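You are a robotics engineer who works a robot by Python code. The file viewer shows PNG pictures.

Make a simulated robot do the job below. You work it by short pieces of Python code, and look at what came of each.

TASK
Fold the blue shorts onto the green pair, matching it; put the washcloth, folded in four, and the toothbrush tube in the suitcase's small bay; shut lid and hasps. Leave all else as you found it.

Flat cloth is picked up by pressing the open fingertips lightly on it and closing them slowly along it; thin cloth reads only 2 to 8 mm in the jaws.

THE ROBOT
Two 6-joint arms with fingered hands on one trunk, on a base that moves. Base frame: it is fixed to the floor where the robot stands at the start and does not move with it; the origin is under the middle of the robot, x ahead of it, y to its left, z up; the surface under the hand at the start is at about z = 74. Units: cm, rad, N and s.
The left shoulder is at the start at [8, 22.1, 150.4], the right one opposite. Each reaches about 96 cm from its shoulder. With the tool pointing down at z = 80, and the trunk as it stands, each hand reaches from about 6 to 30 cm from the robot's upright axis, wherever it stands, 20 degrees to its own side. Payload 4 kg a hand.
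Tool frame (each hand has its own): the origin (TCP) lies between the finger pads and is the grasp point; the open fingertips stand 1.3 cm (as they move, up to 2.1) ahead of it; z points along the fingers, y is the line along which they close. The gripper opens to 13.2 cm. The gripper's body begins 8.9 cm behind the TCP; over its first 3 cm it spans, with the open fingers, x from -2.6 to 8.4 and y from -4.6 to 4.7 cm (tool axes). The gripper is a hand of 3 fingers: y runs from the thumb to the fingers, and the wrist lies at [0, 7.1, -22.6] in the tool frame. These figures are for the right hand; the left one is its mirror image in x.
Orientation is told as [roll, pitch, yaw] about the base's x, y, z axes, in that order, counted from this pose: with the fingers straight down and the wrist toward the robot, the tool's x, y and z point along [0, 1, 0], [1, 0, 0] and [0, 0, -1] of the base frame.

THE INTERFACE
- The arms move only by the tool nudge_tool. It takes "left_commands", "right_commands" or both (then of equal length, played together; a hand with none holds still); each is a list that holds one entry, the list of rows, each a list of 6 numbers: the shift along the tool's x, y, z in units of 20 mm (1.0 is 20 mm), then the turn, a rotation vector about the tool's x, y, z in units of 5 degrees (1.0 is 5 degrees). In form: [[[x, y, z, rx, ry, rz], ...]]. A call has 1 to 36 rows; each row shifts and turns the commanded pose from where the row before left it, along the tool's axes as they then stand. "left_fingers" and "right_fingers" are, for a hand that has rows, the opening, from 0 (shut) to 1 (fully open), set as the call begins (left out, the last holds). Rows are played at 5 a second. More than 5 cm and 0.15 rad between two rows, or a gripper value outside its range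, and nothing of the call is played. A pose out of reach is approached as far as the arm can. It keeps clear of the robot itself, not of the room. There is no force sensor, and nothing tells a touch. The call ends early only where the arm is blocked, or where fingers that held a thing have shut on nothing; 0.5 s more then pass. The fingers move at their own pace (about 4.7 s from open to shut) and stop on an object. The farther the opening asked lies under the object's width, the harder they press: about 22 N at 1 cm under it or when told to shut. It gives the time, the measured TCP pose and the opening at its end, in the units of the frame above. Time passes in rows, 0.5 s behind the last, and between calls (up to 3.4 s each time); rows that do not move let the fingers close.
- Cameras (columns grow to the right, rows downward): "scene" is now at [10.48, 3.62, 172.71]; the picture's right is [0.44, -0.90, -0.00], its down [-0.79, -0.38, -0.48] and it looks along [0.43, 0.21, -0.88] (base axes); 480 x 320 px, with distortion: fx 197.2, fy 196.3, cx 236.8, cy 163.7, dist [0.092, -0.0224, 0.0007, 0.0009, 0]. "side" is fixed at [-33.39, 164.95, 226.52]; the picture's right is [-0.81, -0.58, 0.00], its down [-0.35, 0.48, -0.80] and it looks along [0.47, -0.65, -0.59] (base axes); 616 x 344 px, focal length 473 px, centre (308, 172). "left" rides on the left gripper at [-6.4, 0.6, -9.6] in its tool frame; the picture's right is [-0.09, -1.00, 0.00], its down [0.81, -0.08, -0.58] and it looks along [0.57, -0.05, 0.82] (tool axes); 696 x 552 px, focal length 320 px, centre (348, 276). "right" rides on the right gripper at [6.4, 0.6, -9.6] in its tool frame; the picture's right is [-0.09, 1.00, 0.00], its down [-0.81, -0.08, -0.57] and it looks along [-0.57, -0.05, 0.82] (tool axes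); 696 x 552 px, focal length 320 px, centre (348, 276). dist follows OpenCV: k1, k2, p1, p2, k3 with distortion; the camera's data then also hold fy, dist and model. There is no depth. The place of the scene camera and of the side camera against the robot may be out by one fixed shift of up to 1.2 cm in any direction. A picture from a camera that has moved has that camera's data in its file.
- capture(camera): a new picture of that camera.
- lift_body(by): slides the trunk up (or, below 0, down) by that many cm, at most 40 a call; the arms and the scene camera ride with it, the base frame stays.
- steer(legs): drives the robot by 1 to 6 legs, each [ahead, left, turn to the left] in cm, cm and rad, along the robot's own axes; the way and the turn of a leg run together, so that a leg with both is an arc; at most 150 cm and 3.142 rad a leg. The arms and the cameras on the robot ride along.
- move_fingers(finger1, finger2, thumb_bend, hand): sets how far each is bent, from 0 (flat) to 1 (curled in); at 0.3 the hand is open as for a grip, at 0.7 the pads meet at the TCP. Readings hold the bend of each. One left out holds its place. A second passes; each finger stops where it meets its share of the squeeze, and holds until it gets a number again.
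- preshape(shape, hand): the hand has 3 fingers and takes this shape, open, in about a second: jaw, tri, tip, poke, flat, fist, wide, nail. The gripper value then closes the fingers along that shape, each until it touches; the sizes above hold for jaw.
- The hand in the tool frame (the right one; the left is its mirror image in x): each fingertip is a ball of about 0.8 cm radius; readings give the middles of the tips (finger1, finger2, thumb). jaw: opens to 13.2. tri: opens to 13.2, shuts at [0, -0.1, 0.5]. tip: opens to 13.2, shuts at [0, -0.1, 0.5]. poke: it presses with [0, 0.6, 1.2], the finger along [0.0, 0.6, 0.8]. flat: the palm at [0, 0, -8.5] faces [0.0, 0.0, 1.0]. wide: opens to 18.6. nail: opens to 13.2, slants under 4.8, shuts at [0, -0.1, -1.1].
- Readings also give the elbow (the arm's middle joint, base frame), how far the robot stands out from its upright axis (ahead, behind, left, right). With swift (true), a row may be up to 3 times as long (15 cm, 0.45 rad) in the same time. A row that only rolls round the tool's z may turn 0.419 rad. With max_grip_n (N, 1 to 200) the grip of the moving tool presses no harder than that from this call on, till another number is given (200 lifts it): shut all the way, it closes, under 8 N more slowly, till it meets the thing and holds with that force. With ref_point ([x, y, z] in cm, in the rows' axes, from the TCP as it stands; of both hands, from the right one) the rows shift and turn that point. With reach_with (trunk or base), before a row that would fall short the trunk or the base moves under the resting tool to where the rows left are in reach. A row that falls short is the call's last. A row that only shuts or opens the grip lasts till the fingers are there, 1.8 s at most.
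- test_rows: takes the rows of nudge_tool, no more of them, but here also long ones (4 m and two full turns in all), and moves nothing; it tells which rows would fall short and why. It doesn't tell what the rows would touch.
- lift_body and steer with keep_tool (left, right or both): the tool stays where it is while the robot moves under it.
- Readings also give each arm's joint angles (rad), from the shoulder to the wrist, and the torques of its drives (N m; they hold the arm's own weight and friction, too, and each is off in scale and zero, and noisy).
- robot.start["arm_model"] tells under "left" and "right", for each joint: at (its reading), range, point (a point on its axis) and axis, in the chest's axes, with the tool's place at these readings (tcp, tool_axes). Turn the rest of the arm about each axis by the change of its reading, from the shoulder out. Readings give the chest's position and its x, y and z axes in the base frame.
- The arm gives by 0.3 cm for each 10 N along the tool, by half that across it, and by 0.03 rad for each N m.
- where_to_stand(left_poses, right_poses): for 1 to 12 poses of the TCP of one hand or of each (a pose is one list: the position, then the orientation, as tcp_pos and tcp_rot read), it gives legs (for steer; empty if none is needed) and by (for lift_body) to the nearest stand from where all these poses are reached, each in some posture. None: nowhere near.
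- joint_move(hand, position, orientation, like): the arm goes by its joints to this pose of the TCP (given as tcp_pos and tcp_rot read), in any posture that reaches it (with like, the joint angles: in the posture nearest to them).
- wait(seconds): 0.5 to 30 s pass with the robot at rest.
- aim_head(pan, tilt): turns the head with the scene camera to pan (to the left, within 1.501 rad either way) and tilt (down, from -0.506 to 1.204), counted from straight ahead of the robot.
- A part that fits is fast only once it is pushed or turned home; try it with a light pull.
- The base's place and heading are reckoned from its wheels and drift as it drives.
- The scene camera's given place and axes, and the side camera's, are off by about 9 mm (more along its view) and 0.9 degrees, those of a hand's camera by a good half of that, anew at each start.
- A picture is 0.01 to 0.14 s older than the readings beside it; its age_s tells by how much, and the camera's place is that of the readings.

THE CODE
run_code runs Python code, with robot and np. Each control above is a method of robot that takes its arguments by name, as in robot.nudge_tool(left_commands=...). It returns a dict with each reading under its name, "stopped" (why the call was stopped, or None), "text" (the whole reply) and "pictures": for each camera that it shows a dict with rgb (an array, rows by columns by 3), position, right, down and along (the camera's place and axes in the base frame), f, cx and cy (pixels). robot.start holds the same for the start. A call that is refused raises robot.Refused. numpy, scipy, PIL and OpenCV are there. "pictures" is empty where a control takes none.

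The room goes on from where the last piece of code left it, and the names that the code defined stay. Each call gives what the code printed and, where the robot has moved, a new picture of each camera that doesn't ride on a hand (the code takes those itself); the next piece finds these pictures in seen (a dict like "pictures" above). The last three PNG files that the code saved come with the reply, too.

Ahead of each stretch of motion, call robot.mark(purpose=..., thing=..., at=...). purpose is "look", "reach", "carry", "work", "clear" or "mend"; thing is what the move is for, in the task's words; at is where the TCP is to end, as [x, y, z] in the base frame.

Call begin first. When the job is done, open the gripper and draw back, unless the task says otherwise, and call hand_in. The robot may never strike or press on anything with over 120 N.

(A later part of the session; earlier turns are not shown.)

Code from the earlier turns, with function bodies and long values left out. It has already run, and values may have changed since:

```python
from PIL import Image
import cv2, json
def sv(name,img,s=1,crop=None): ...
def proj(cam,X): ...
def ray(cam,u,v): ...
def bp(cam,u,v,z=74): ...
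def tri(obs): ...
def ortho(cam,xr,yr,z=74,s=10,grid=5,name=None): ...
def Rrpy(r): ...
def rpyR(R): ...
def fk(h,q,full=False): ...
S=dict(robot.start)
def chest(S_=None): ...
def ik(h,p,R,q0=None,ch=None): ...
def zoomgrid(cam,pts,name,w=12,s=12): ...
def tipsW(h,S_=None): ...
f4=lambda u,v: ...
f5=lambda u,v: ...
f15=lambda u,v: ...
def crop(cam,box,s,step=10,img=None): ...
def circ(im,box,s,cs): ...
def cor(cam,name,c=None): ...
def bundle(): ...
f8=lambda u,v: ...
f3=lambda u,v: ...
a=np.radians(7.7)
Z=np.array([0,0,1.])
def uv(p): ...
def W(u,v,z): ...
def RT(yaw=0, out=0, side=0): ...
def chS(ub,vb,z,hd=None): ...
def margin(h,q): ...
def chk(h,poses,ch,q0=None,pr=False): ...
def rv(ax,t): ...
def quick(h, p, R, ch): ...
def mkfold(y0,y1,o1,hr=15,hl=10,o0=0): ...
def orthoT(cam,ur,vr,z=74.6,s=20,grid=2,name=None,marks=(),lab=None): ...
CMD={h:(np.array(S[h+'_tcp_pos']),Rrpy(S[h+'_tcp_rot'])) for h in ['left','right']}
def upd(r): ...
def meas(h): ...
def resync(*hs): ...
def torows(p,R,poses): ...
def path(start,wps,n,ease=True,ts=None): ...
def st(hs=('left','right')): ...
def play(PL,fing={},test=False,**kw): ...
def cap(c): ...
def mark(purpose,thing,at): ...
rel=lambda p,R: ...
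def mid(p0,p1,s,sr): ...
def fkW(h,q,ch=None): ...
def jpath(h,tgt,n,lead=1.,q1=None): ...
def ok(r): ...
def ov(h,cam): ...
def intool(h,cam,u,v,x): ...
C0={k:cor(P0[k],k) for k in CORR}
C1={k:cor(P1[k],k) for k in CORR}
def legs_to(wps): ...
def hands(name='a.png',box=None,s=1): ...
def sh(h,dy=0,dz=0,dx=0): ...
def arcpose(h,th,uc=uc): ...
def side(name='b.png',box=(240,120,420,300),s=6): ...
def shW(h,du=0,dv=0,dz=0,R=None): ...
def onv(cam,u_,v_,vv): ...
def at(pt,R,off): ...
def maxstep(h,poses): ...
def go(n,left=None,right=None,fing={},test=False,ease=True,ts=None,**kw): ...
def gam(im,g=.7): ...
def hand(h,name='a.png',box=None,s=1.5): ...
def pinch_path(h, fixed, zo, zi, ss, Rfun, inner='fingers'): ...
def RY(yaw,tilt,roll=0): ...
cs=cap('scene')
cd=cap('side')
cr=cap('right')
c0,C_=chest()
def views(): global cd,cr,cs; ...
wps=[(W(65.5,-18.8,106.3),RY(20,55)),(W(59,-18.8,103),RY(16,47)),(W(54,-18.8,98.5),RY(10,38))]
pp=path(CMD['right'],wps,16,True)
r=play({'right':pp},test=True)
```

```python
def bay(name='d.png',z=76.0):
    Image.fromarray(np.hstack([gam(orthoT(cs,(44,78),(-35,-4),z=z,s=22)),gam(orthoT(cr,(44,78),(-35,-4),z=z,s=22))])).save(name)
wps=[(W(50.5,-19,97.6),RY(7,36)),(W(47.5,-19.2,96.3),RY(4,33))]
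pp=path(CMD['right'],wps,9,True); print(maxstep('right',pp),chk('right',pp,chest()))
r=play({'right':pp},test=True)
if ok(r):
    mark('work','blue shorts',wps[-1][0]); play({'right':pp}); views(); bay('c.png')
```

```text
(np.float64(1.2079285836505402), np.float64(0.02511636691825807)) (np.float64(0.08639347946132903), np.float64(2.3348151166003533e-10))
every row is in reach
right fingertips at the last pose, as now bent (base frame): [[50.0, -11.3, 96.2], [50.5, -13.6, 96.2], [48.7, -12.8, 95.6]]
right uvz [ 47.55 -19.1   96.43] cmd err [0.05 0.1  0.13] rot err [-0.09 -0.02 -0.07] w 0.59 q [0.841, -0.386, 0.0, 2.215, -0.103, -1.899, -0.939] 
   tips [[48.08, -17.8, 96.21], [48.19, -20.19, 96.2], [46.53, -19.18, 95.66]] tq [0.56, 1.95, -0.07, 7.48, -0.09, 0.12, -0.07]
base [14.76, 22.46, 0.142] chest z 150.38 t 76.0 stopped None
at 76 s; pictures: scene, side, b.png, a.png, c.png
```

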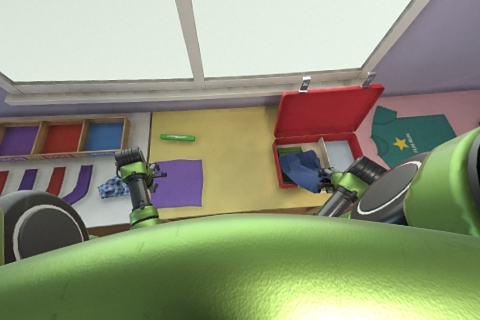

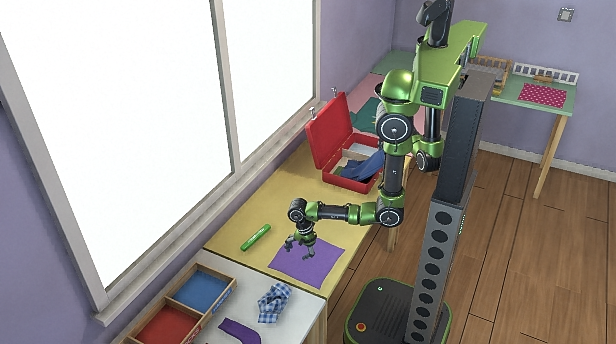

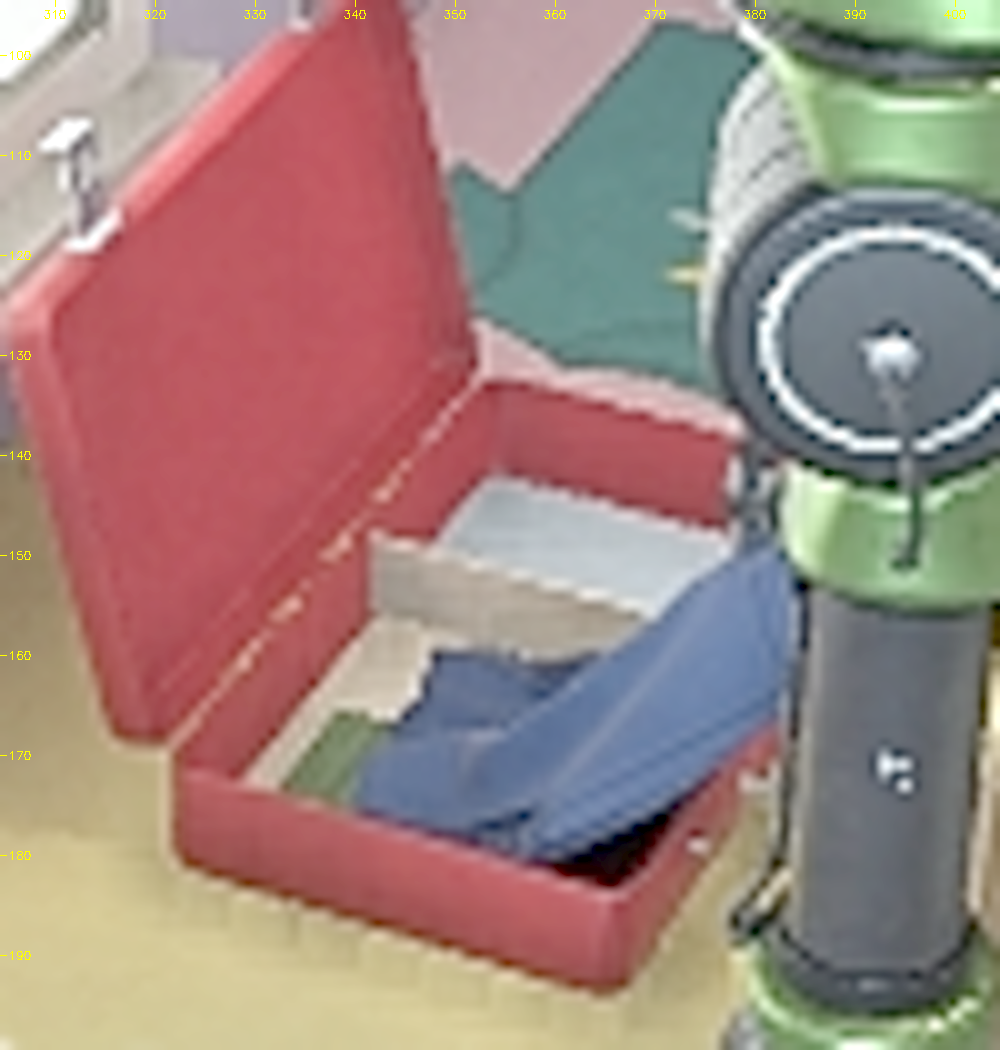

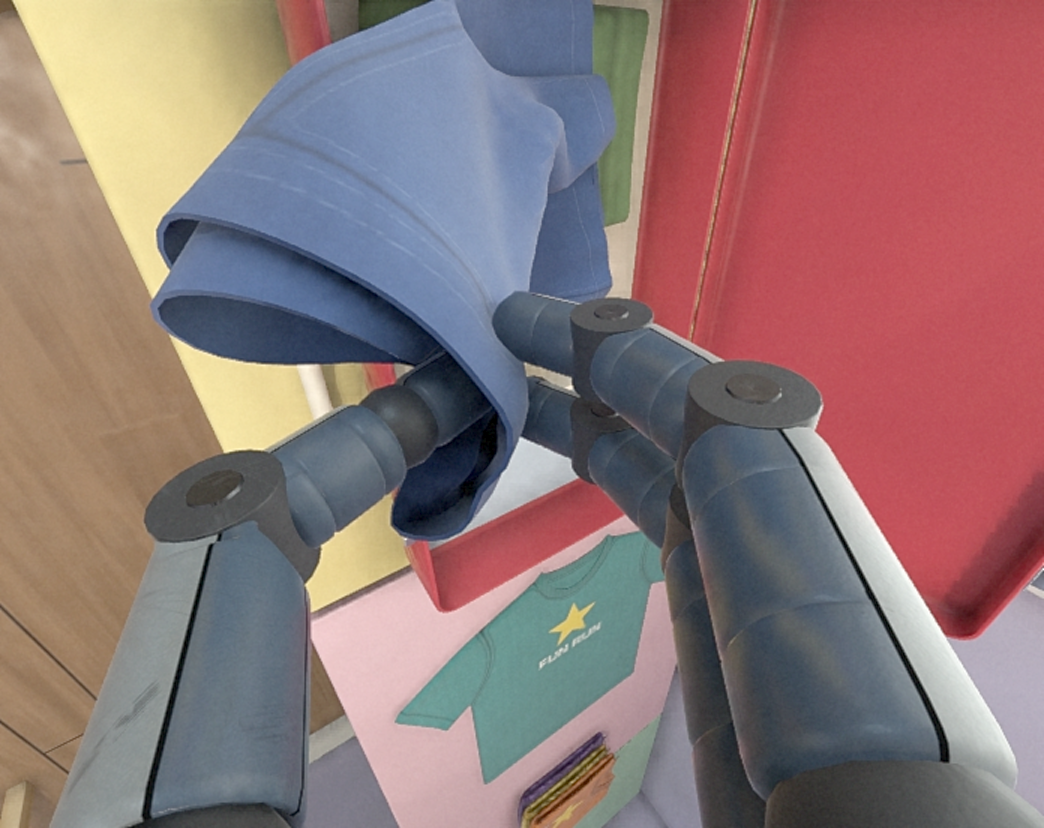

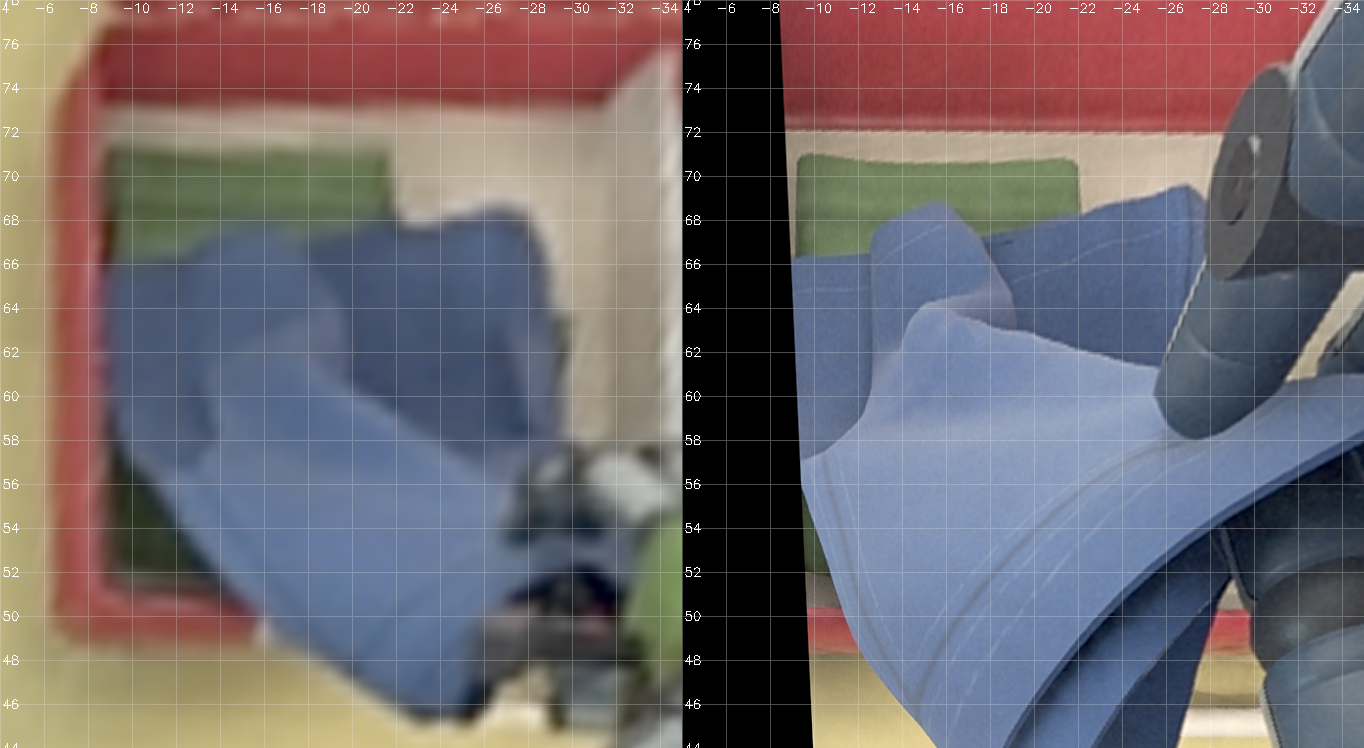

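```python
wps=[(W(45.0,-19.0,95.2),RY(2,30)),(W(46,-18.8,92.8),RY(0,27)),(W(52,-18.6,92.0),RY(0,29))]
pp=path(CMD['right'],wps,14,True,[0,1,1.8,3]); print(maxstep('right',pp),chk('right',pp,chest()))
r=play({'right':pp},test=True)
if ok(r):
    mark('work','blue shorts',W(67.5,-18.5,79)); play({'right':pp}); views(); bay('c.png')
```

```text
(np.float64(1.2971887037744354), np.float64(0.02663211401031567)) (np.float64(0.10664585677070537), np.float64(3.0582121344857067e-10))
right hand would fall short: row 3, 4, 5 (row 3: the arm would meet the robot's body; short by 0.4 cm and 0.0 rad; another posture of the arm reaches the last pose; with reach_with the robot looks for a place from which the rows are in reach)
right fingertips at the last pose, as now bent (base frame): [[54.5, -10.1, 91.8], [54.8, -12.5, 91.8], [53.0, -11.5, 91.4]]
at 76 s; pictures: scene, side
```

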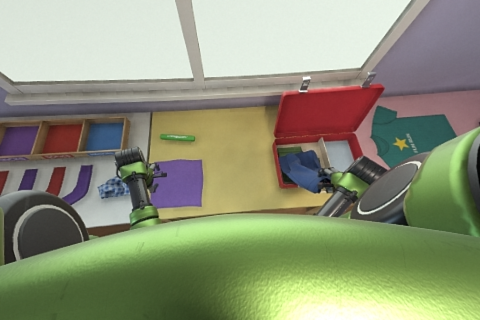

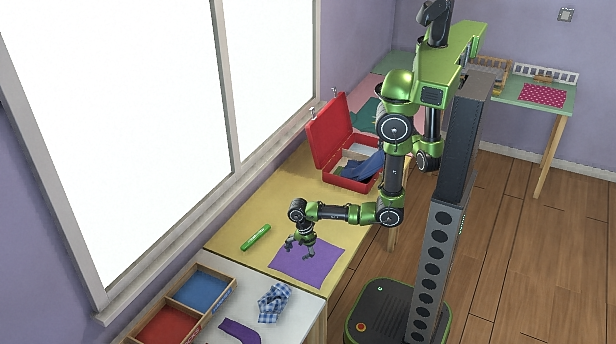

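```python
wps=[(W(45.3,-19.3,94.8),RY(6,25)),(W(46.5,-19,92.6),RY(4,23)),(W(52,-18.6,92.0),RY(0,28))]
pp=path(CMD['right'],wps,14,True,[0,1,1.8,3]); print(maxstep('right',pp),chk('right',pp,chest()))
r=play({'right':pp},test=True)
if ok(r):
    mark('work','blue shorts',W(67.5,-18.5,79)); play({'right':pp}); views(); bay('c.png')
```

```text
(np.float64(1.2378944623836072), np.float64(0.038800393688297276)) (np.float64(0.04905678410570102), np.float64(9.693944431814014e-10))
every row is in reach
right fingertips at the last pose, as now bent (base frame): [[54.4, -10.1, 91.8], [54.8, -12.5, 91.8], [53.0, -11.5, 91.4]]
right uvz [ 52.06 -18.48  92.06] cmd err [0.06 0.12 0.06] rot err [0.17 0.24 0.08] w 0.59 q [0.639, -0.279, 0.0, 2.021, -0.131, -1.911, -0.674] 
   tips [[52.66, -17.22, 91.79], [52.57, -19.62, 91.74], [50.97, -18.49, 91.38]] tq [1.12, 5.45, -0.43, 6.81, -0.04, -0.14, -0.19]
base [14.76, 22.46, 0.142] chest z 150.38 t 79.2 stopped None
at 79 s; pictures: scene, side, b.png, a.png, c.png
```

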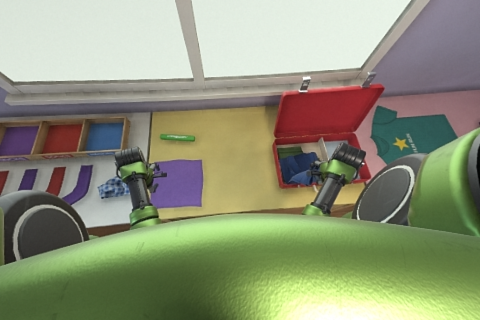

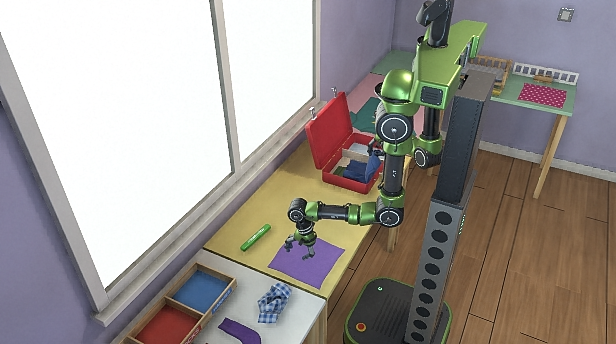

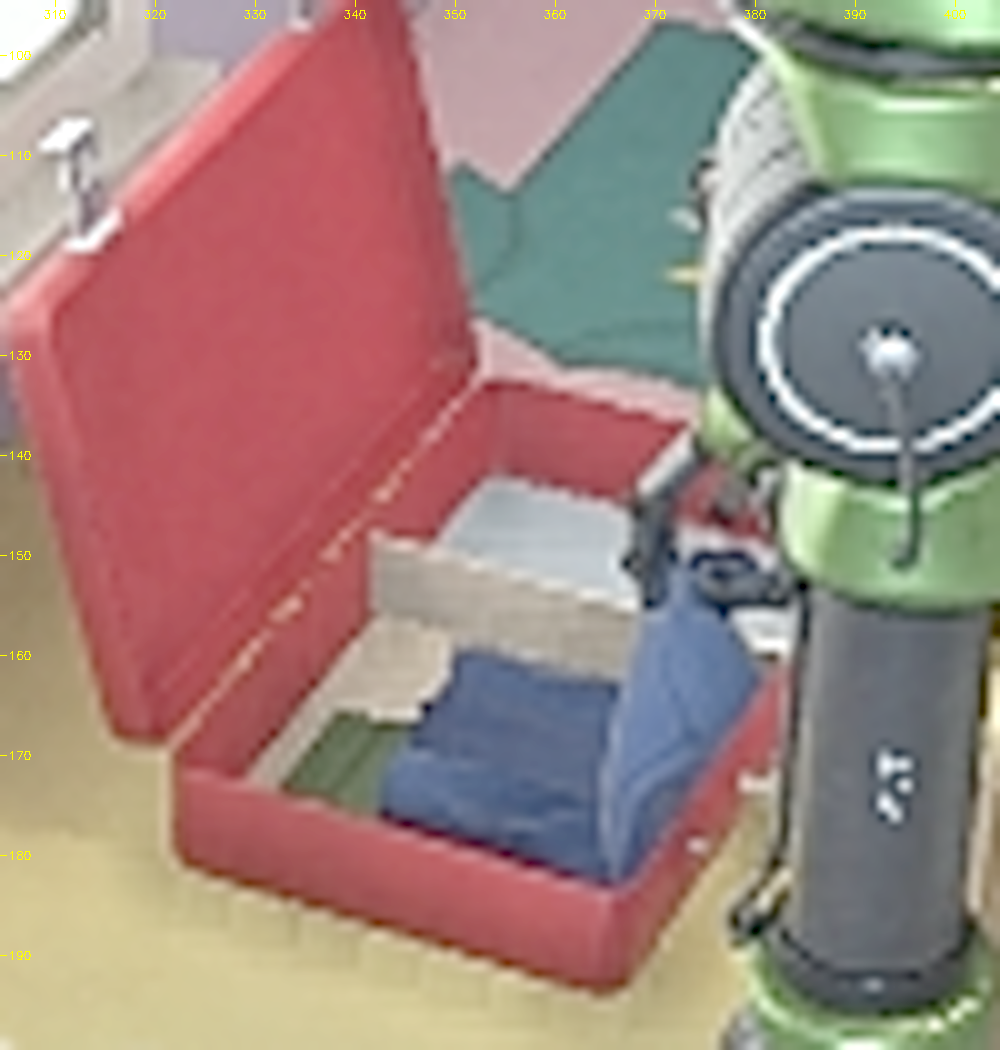

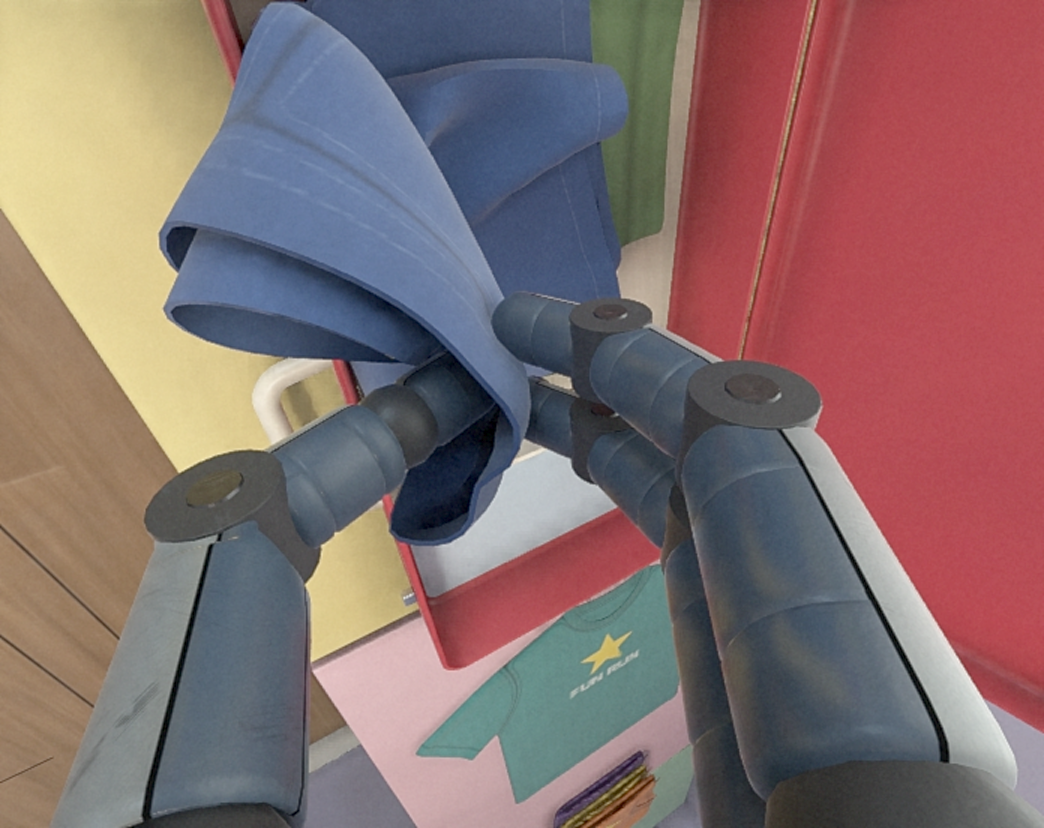

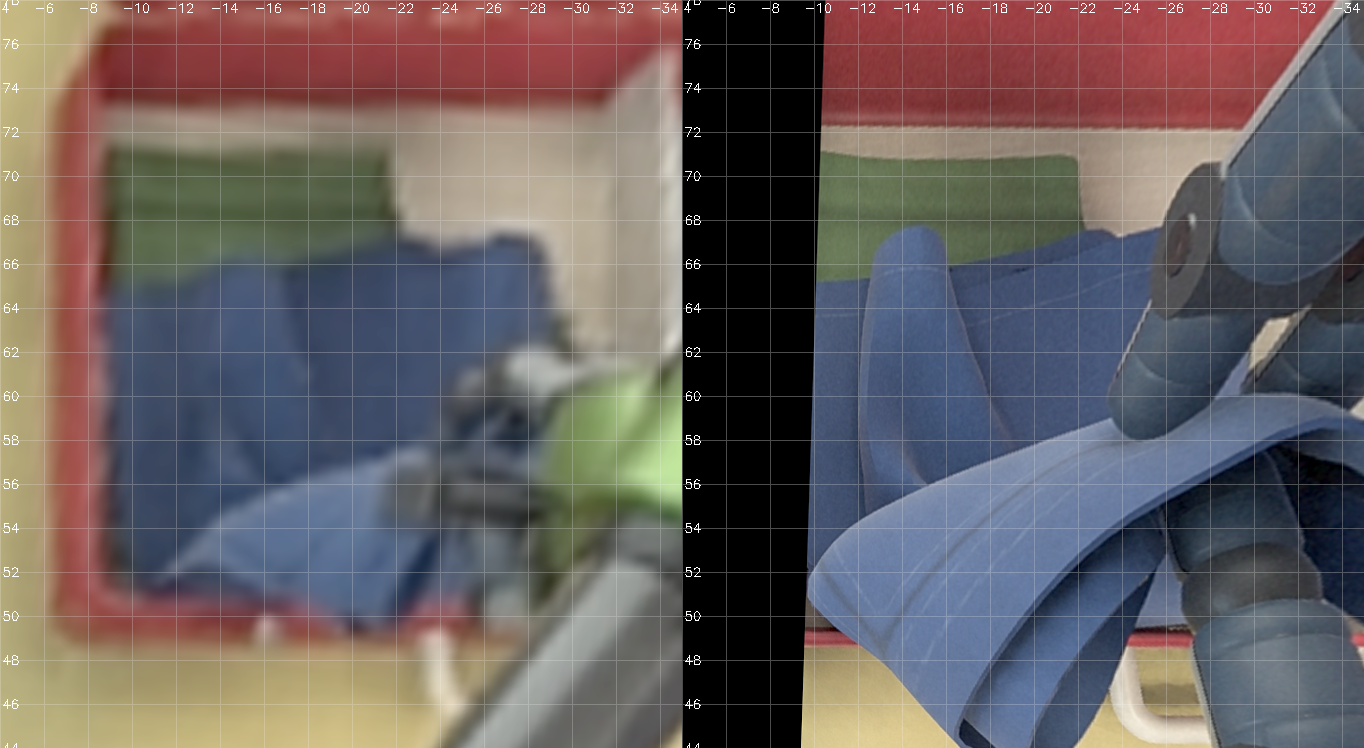

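```python
wps=[(W(58,-18.5,90.6),RY(0,26)),(W(63.8,-18.4,86.8),RY(0,17)),(W(67.6,-18.3,81.3),RY(0,6))]
pp=path(CMD['right'],wps,16,True); print(maxstep('right',pp),chk('right',pp,chest()))
r=play({'right':pp},test=True)
if ok(r):
    mark('work','blue shorts',wps[-1][0]); play({'right':pp}); views(); bay('c.png',77)
```

```text
(np.float64(2.016983262201251), np.float64(0.04726264347938045)) (np.float64(0.042039430176598946), np.float64(5.407659274477638e-11))
every row is in reach
right fingertips at the last pose, as now bent (base frame): [[69.7, -7.8, 80.9], [69.9, -10.2, 80.9], [68.3, -9.2, 81.2]]
right uvz [ 67.63 -18.26  81.41] cmd err [0.03 0.04 0.11] rot err [ 0.01 -0.07  0.09] w 0.59 q [0.335, 0.37, 0.0, 0.951, -0.194, -1.88, -0.342] 
   tips [[68.08, -17.0, 80.94], [67.99, -19.4, 80.92], [66.37, -18.27, 81.19]] tq [0.37, 16.86, -0.04, 5.62, -0.21, -0.32, -0.19]
base [14.76, 22.46, 0.142] chest z 150.38 t 83.0 stopped None
at 83 s; pictures: scene, side, b.png, a.png, c.png
```

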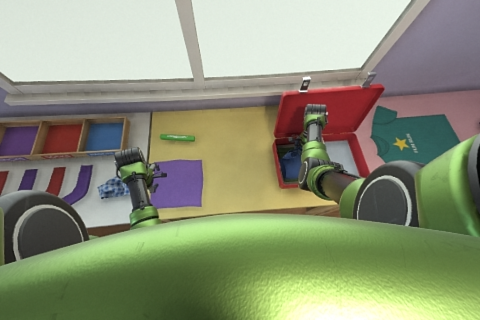

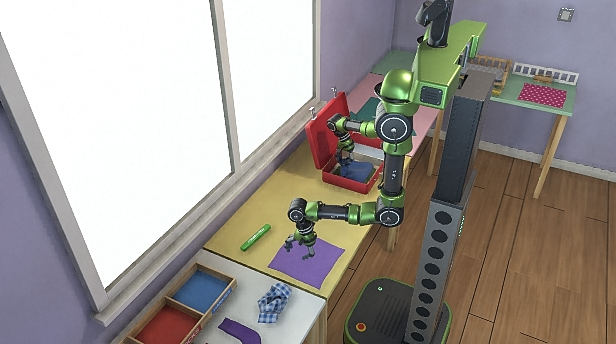

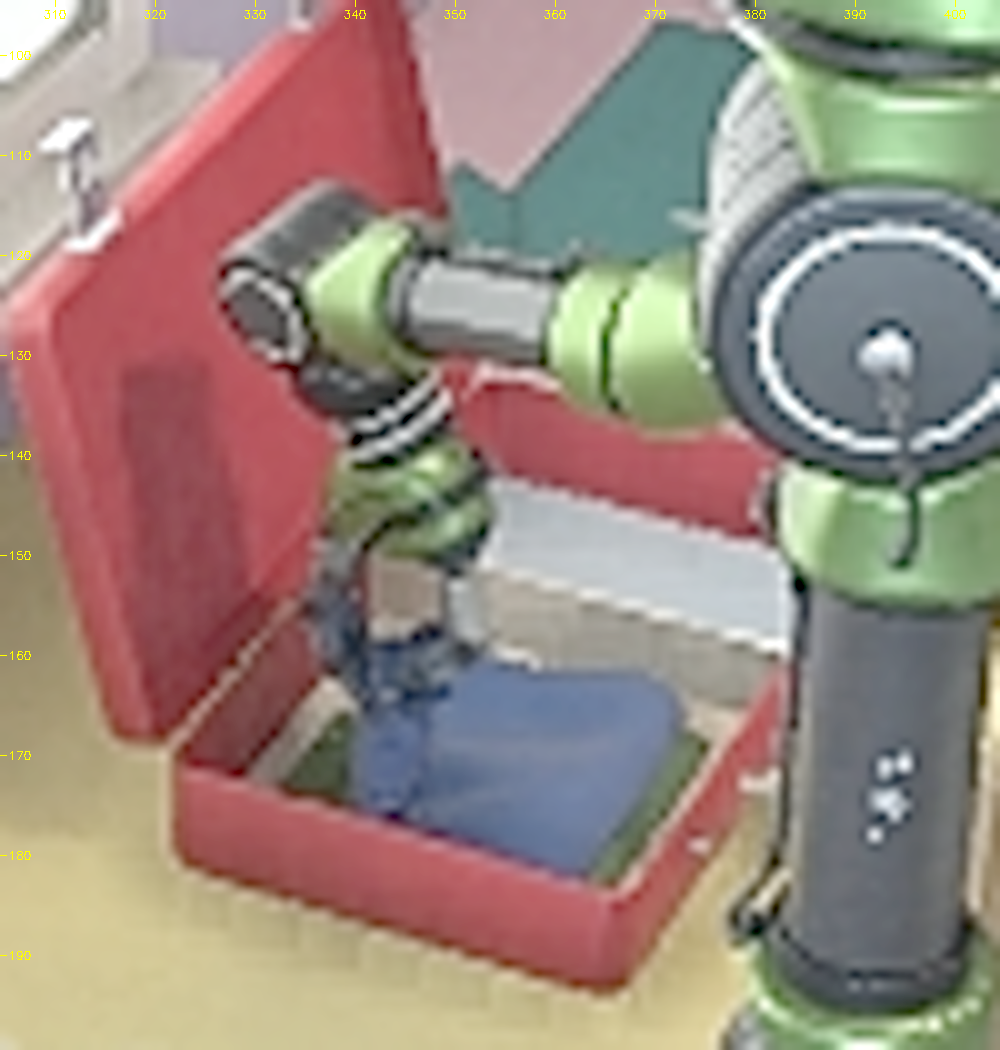

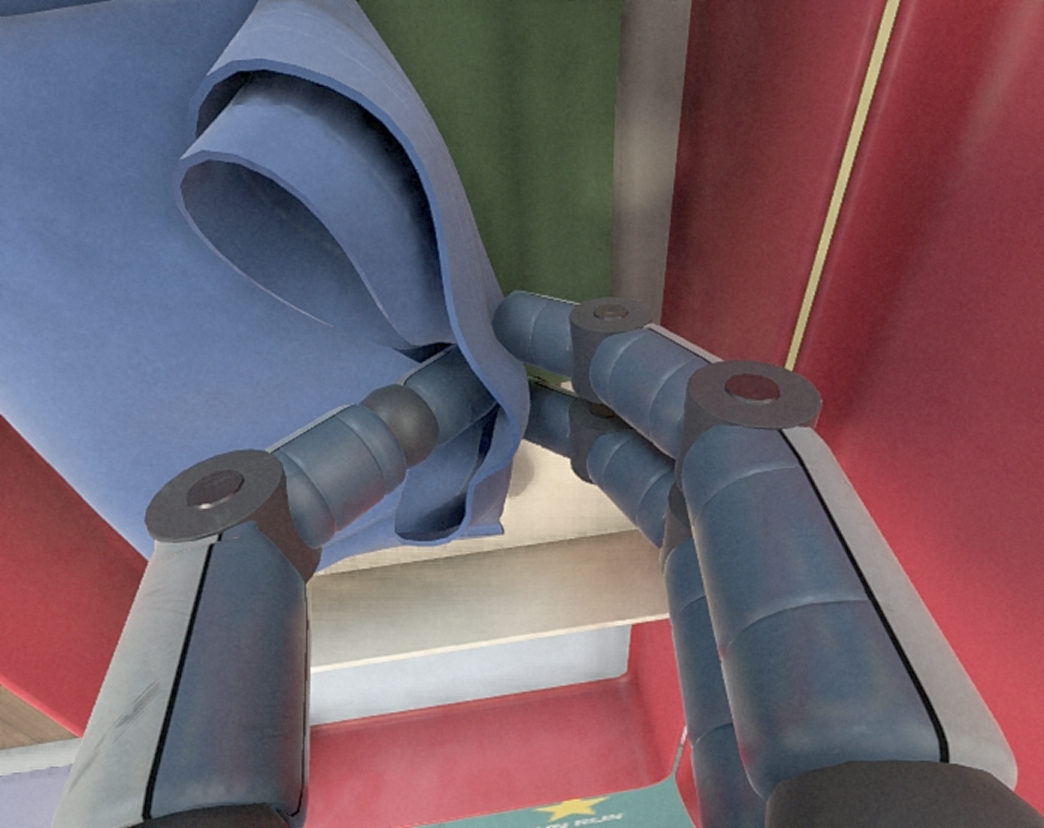

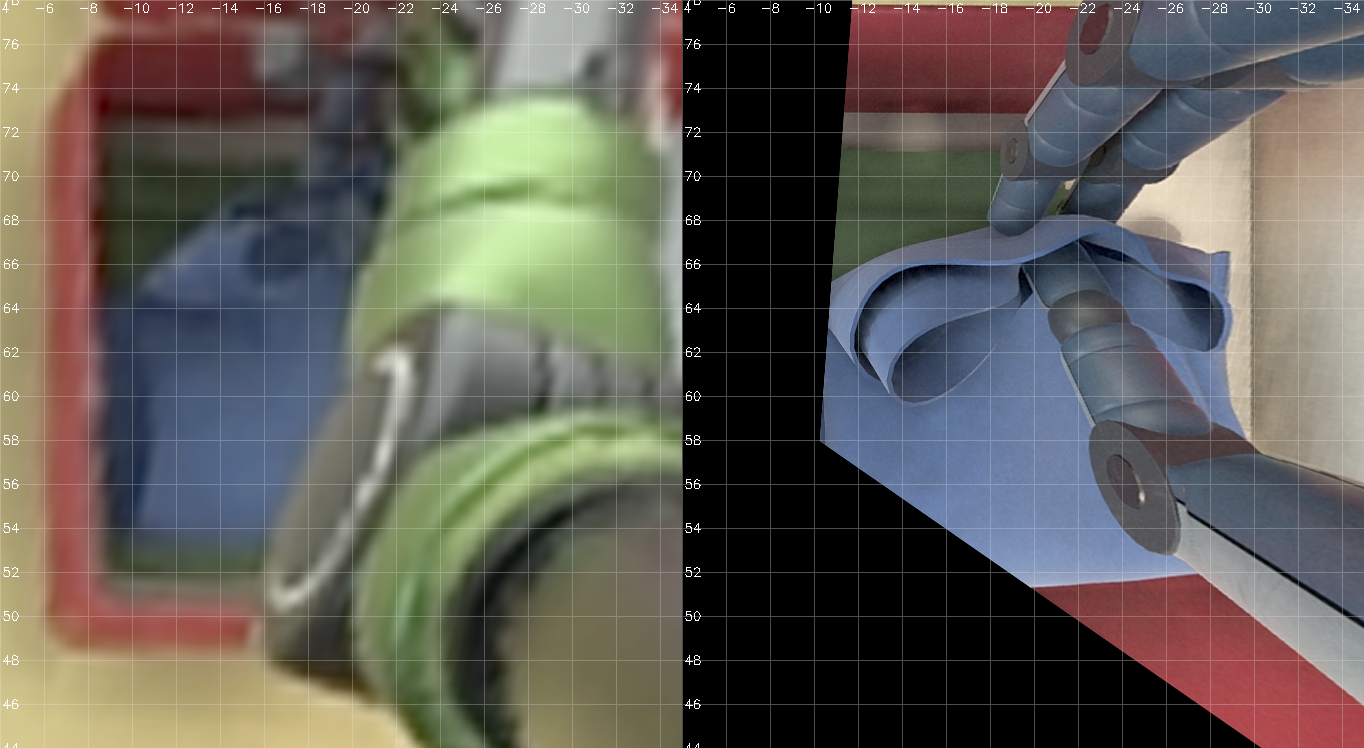

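```python
mark('work','blue shorts',W(68,-18.2,79.4))
go(5,right=[(W(68,-18.2,79.4),RY(-8,6))])
mark('clear','blue shorts',W(64,-16,88))
wps=[(W(68,-18.2,79.6),RY(-8,7)),(W(67.3,-17.8,83.5),RY(-6,14)),(W(64.5,-16,88),RY(-3,25))]
go(14,right=wps,ts=[0,5,9,14],ease=False,fing={'right':4})
views(); bay('c.png',77)
```

```text
right uvz [ 67.96 -18.17  79.54] cmd err [-0.04  0.03  0.14] rot err [0.   0.1  0.19] w 0.57 q [0.344, 0.424, 0.0, 0.808, -0.117, -1.815, -0.199] 
   tips [[68.55, -17.09, 79.21], [68.15, -19.35, 79.05], [66.85, -17.96, 79.33]] tq [0.77, 16.95, -0.5, 5.0, -0.13, -0.44, -0.19]
base [14.76, 22.46, 0.142] chest z 150.38 t 84.4 stopped None
right uvz [ 64.48 -15.88  88.11] cmd err [-0.02  0.12  0.11] rot err [-0.28  0.28  0.11] w 3.94 q [0.361, 0.005, 0.0, 1.639, -0.089, -1.894, -0.326] 
   tips [[67.31, -14.84, 88.77], [67.18, -17.19, 88.88], [61.96, -15.81, 86.46]] tq [0.15, 9.95, 0.29, 6.9, 0.0, 0.01, -0.15]
base [14.76, 22.46, 0.142] chest z 150.38 t 87.6 stopped None
at 88 s; pictures: scene, side, b.png, a.png, c.png
```

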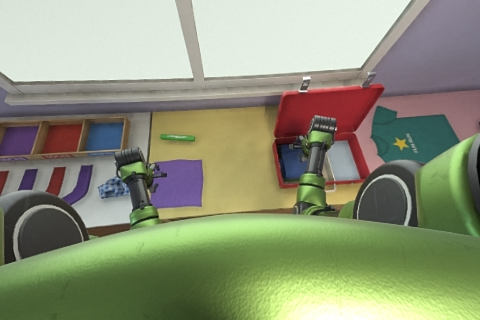

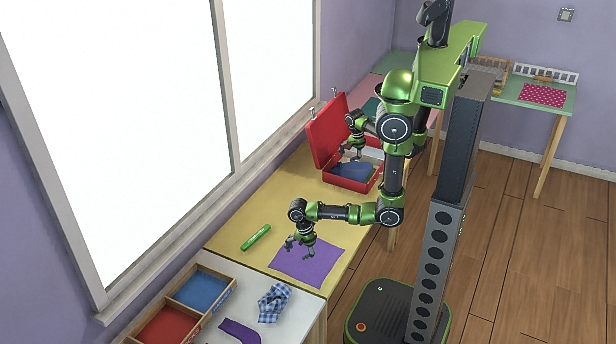

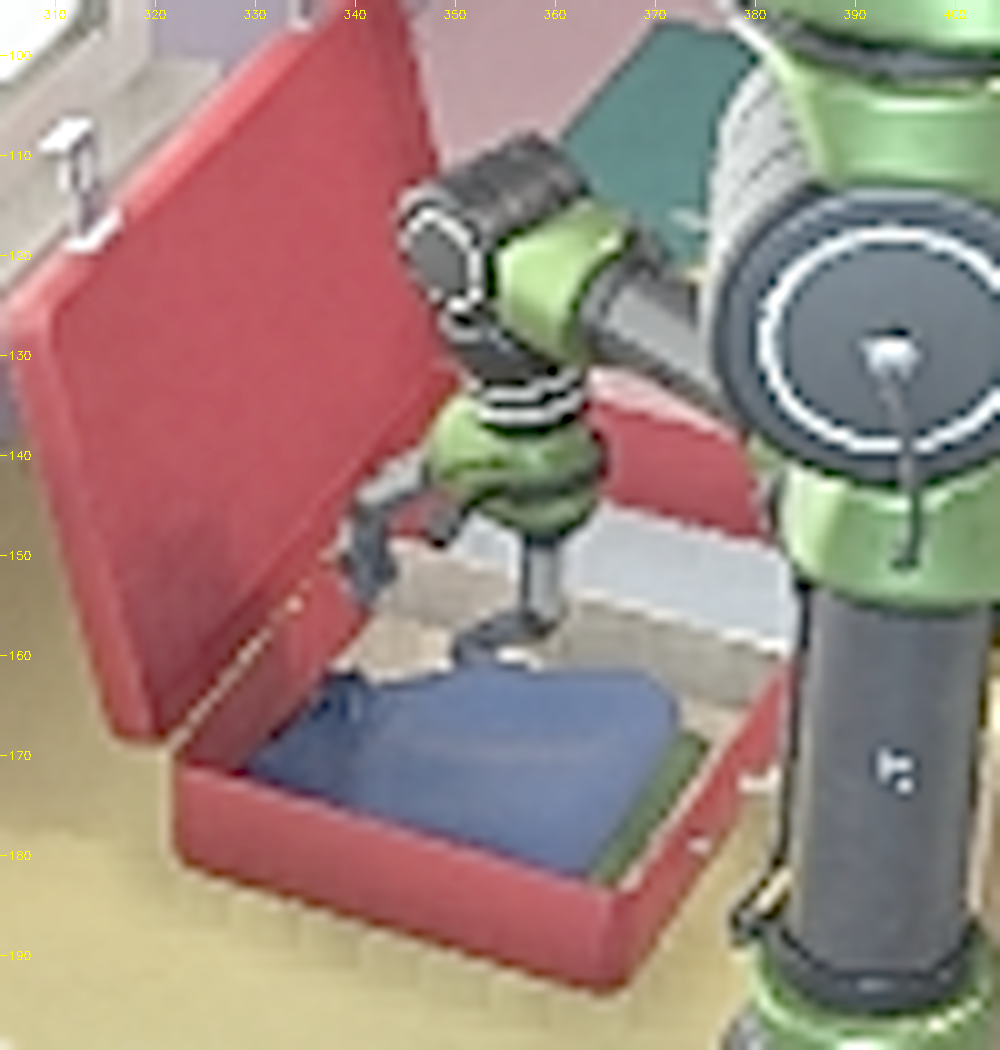

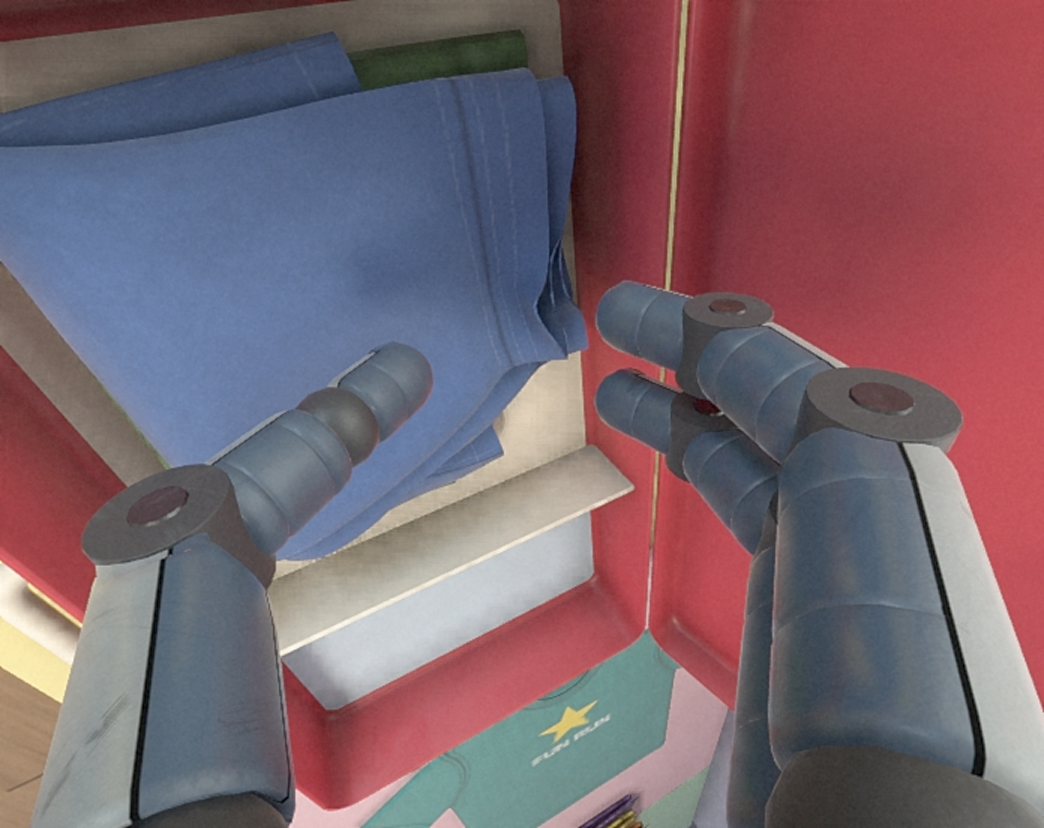

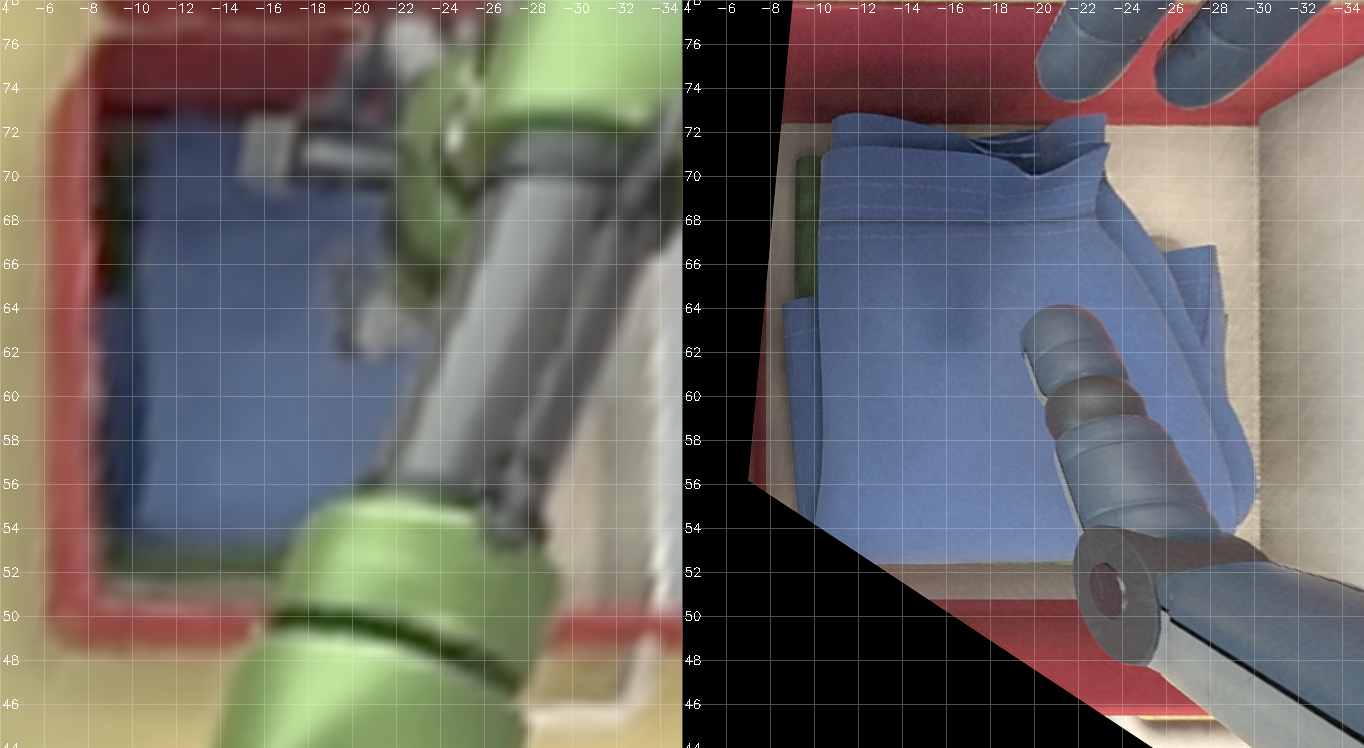

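```python
Image.fromarray(gam(orthoT(C1['side'],(-35,60),(-60,75),z=0,s=9,grid=10))).save('a.png')
a_=orthoT(C1['left'],(-10,45),(-35,35),z=20,s=9,grid=5); b_=orthoT(C1['side'],(-40,45),(-45,45),z=20,s=7,grid=5)
Image.fromarray(gam(b_)).save('b.png')
print('legs',uv(bp(C0['scene'],*f4(728,692),0)),uv(bp(C0['scene'],*f4(255,532),0)),uv(bp(C0['side'],*f5(850,860),0)))
X,e=tri([(C1['left'],554,200),(C1['side'],404.5,307)]); print('estop',X,e)
for z in [X[2]-5,X[2]-2]:
    print(z,[np.round(bp(C1['left'],*p,z)[:2],1).tolist() for p in [(600,0),(545,70),(500,165),(510,225),(560,262),(680,299)]])
    print(z,[np.round(bp(C1['side'],*p,z)[:2],1).tolist() for p in [(388,312),(395,292),(415,266),(430,263),(460,272),(400,335),(495,300),(497,325)]])
```

```text
legs [ 42.01 -45.76   0.  ] [40.73 56.78  0.  ] [ 42.71 -44.68  -0.  ]
estop [14.99 13.82 25.03] [array([-2.2,  0.3]), array([ 0.7, -0.1])]
20.033880951247777 [[24.4, -15.5], [26.9, -5.1], [26.0, 11.7], [17.8, 22.5], [4.1, 26.3], [-20.8, 24.7]]
20.033880951247777 [[22.1, 18.1], [25.0, 4.4], [24.0, -18.8], [17.9, -25.8], [1.3, -29.2], [10.9, 26.8], [-21.0, -21.2], [-26.7, -6.4]]
23.033880951247777 [[25.0, -14.8], [27.4, -4.9], [26.5, 11.3], [18.7, 21.6], [5.5, 25.3], [-18.4, 23.7]]
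23.033880951247777 [[21.3, 20.2], [24.2, 6.7], [23.2, -16.1], [17.2, -23.0], [0.8, -26.3], [10.3, 28.8], [-21.2, -18.5], [-26.8, -3.9]]
at 88 s; pictures: a.png, b.png
```

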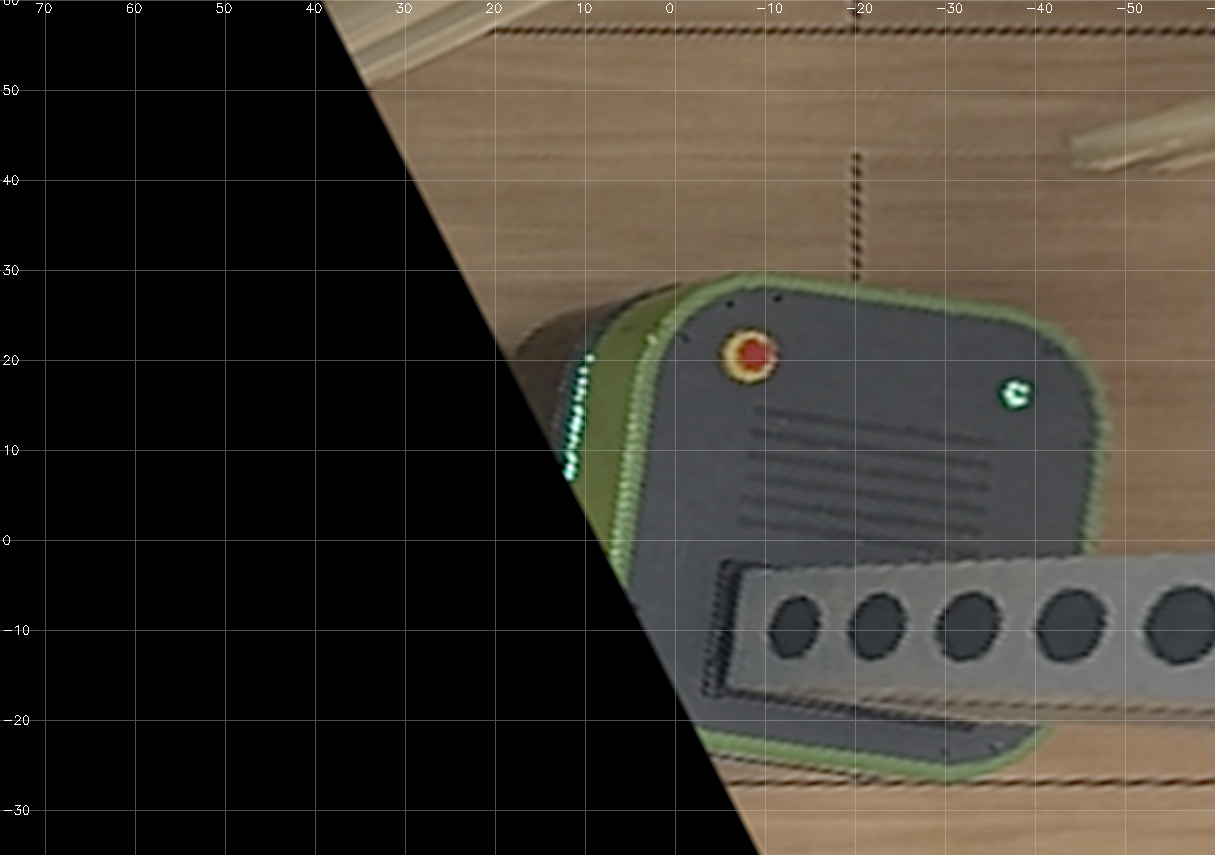

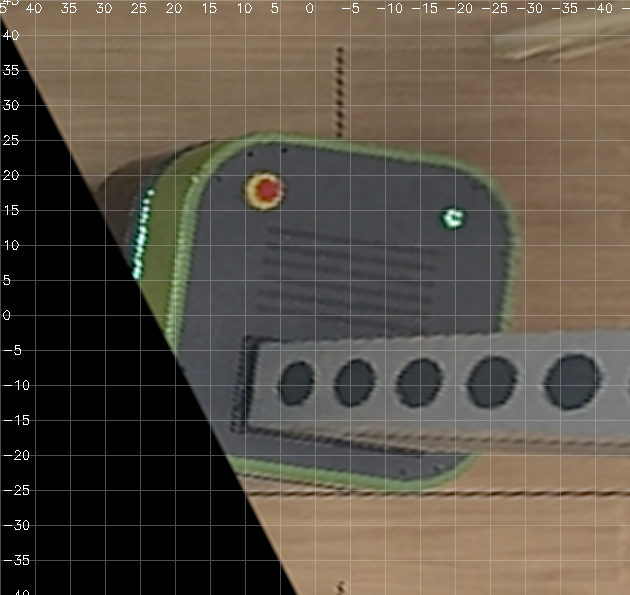

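```python
hB=a+np.radians(18); chB=chS(27,16,150.4,hB)
print('pinch'); chk('right',[(W(66.6,35.2,75.6),RY(-12,-3)),(W(66,35.2,83),RY(-12,12)),(W(56,35.2,84),RY(-6,28)),(W(47,35.2,77.5),RY(0,38))],chB,pr=True)
chk('left',[(W(66.8,54.1,75.6),RY(-6,-3)),(W(66,54.1,83),RY(-6,12)),(W(56,54.1,84),RY(-3,28)),(W(47,54.1,77.5),RY(0,38))],chB,pr=True)
print('strip'); chk('right',[(W(49.3,35,75.7),RY(90,5))],chB,pr=True)
print('tube')
q=np.array(S['left_joint angles'])
chk('left',[(W(55,54,85),RY(20,25)),(W(65,50,85),RY(70,10)),(W(75,47,84),RY(120,0)),(W(82.5,45,80),RY(162,0)),(W(82.5,45,75.8),RY(162,0)),(W(82.5,45,75.8),RY(168,0))],chB,pr=True)
print('tube ends',[uv(tri([(C1['scene'],*p),(C1['side'],*q_)])[0]) for p,q_ in [((191.5,121),(241.5,249)),((217.5,131),(270,225))]])
```

```text
pinch
right [66.6 35.2 75.6] [-0.51  0.56  0.    0.38  0.63 -1.43  0.78] err 0.00 elbow [ 57.29  14.77 120.82] wrist [74.66 33.49 97.75]
right [66.  35.2 83. ] [-0.63  0.23  0.    1.21  0.45 -1.64  1.14] err 0.00 elbow [ 48.64   7.65 114.79] wrist [ 68.18  34.74 106.53]
right [56.  35.2 84. ] [-0.99  0.04  0.    1.47  0.21 -1.54  1.4 ] err 0.00 elbow [ 42.89   2.92 113.11] wrist [ 51.68  35.66 107.23]
right [47.  35.2 77.5] [-1.33  0.06  0.    1.22  0.04 -1.27  1.64] err 0.00 elbow [ 41.05   3.68 113.2 ] wrist [38.69 35.2  99.63]
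left [66.8 54.1 75.6] [-0.04  0.62  0.    0.26 -0.26 -1.6  -0.3 ] err 0.00 elbow [ 51.79  46.57 122.27] wrist [75.   53.24 97.75]
left [66.  54.1 83. ] [ 0.02  0.14  0.    1.32 -0.21 -1.91 -0.47] err 0.00 elbow [ 36.5   42.76 113.94] wrist [ 68.21  53.87 106.53]
left [56.  54.1 84. ] [ 0.24 -0.26  0.    1.76 -0.12 -1.68 -0.6 ] err 0.00 elbow [ 22.76  36.63 113.23] wrist [ 51.66  54.33 107.23]
left [47.  54.1 77.5] [ 0.61 -0.45  0.    1.66 -0.03 -1.24 -0.91] err 0.00 elbow [ 20.14  29.51 114.98] wrist [38.68 54.1  99.63]
strip
right [49.3 35.  75.7] [-1.08  0.24  0.    0.95 -0.1  -1.79 -0.17] err 0.00 elbow [ 43.78  10.2  114.94] wrist [49.3  40.08 98.79]
tube
left [55. 54. 85.] [ 0.18 -0.27  0.    1.81 -0.04 -1.8  -0.15] err 0.00 elbow [ 22.15  36.64 113.32] wrist [ 52.06  52.93 108.43]
left [65. 50. 85.] [ 0.02  0.07  0.    1.47  0.42 -1.86  0.95] err 0.00 elbow [ 33.83  41.8  113.33] wrist [ 66.05  52.86 108.44]
left [75. 47. 84.] [-0.02  0.23  0.    1.2   0.7  -1.32  1.66] err 0.00 elbow [ 39.55  43.33 114.86] wrist [ 71.47  53.13 106.55]
left [82.5 45.  80. ] [-0.16  0.38  0.    0.87  0.49 -0.66  2.37] err 0.00 elbow [ 44.94  42.38 117.03] wrist [ 75.78  47.2  102.55]
left [82.5 45.  75.8] [-0.16  0.5   0.    0.52  0.69 -0.47  2.14] err 0.00 elbow [ 48.94  43.   119.48] wrist [75.78 47.2  98.35]
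left [82.5 45.  75.8] [-0.17  0.48  0.    0.55  0.56 -0.43  2.35] err 0.00 elbow [ 48.37  42.62 119.06] wrist [75.59 46.48 98.35]
tube ends [array([83.11, 53.82, 74.98]), array([80.21, 35.15, 75.34])]
at 88 s; pictures: none, as the robot has not moved
```

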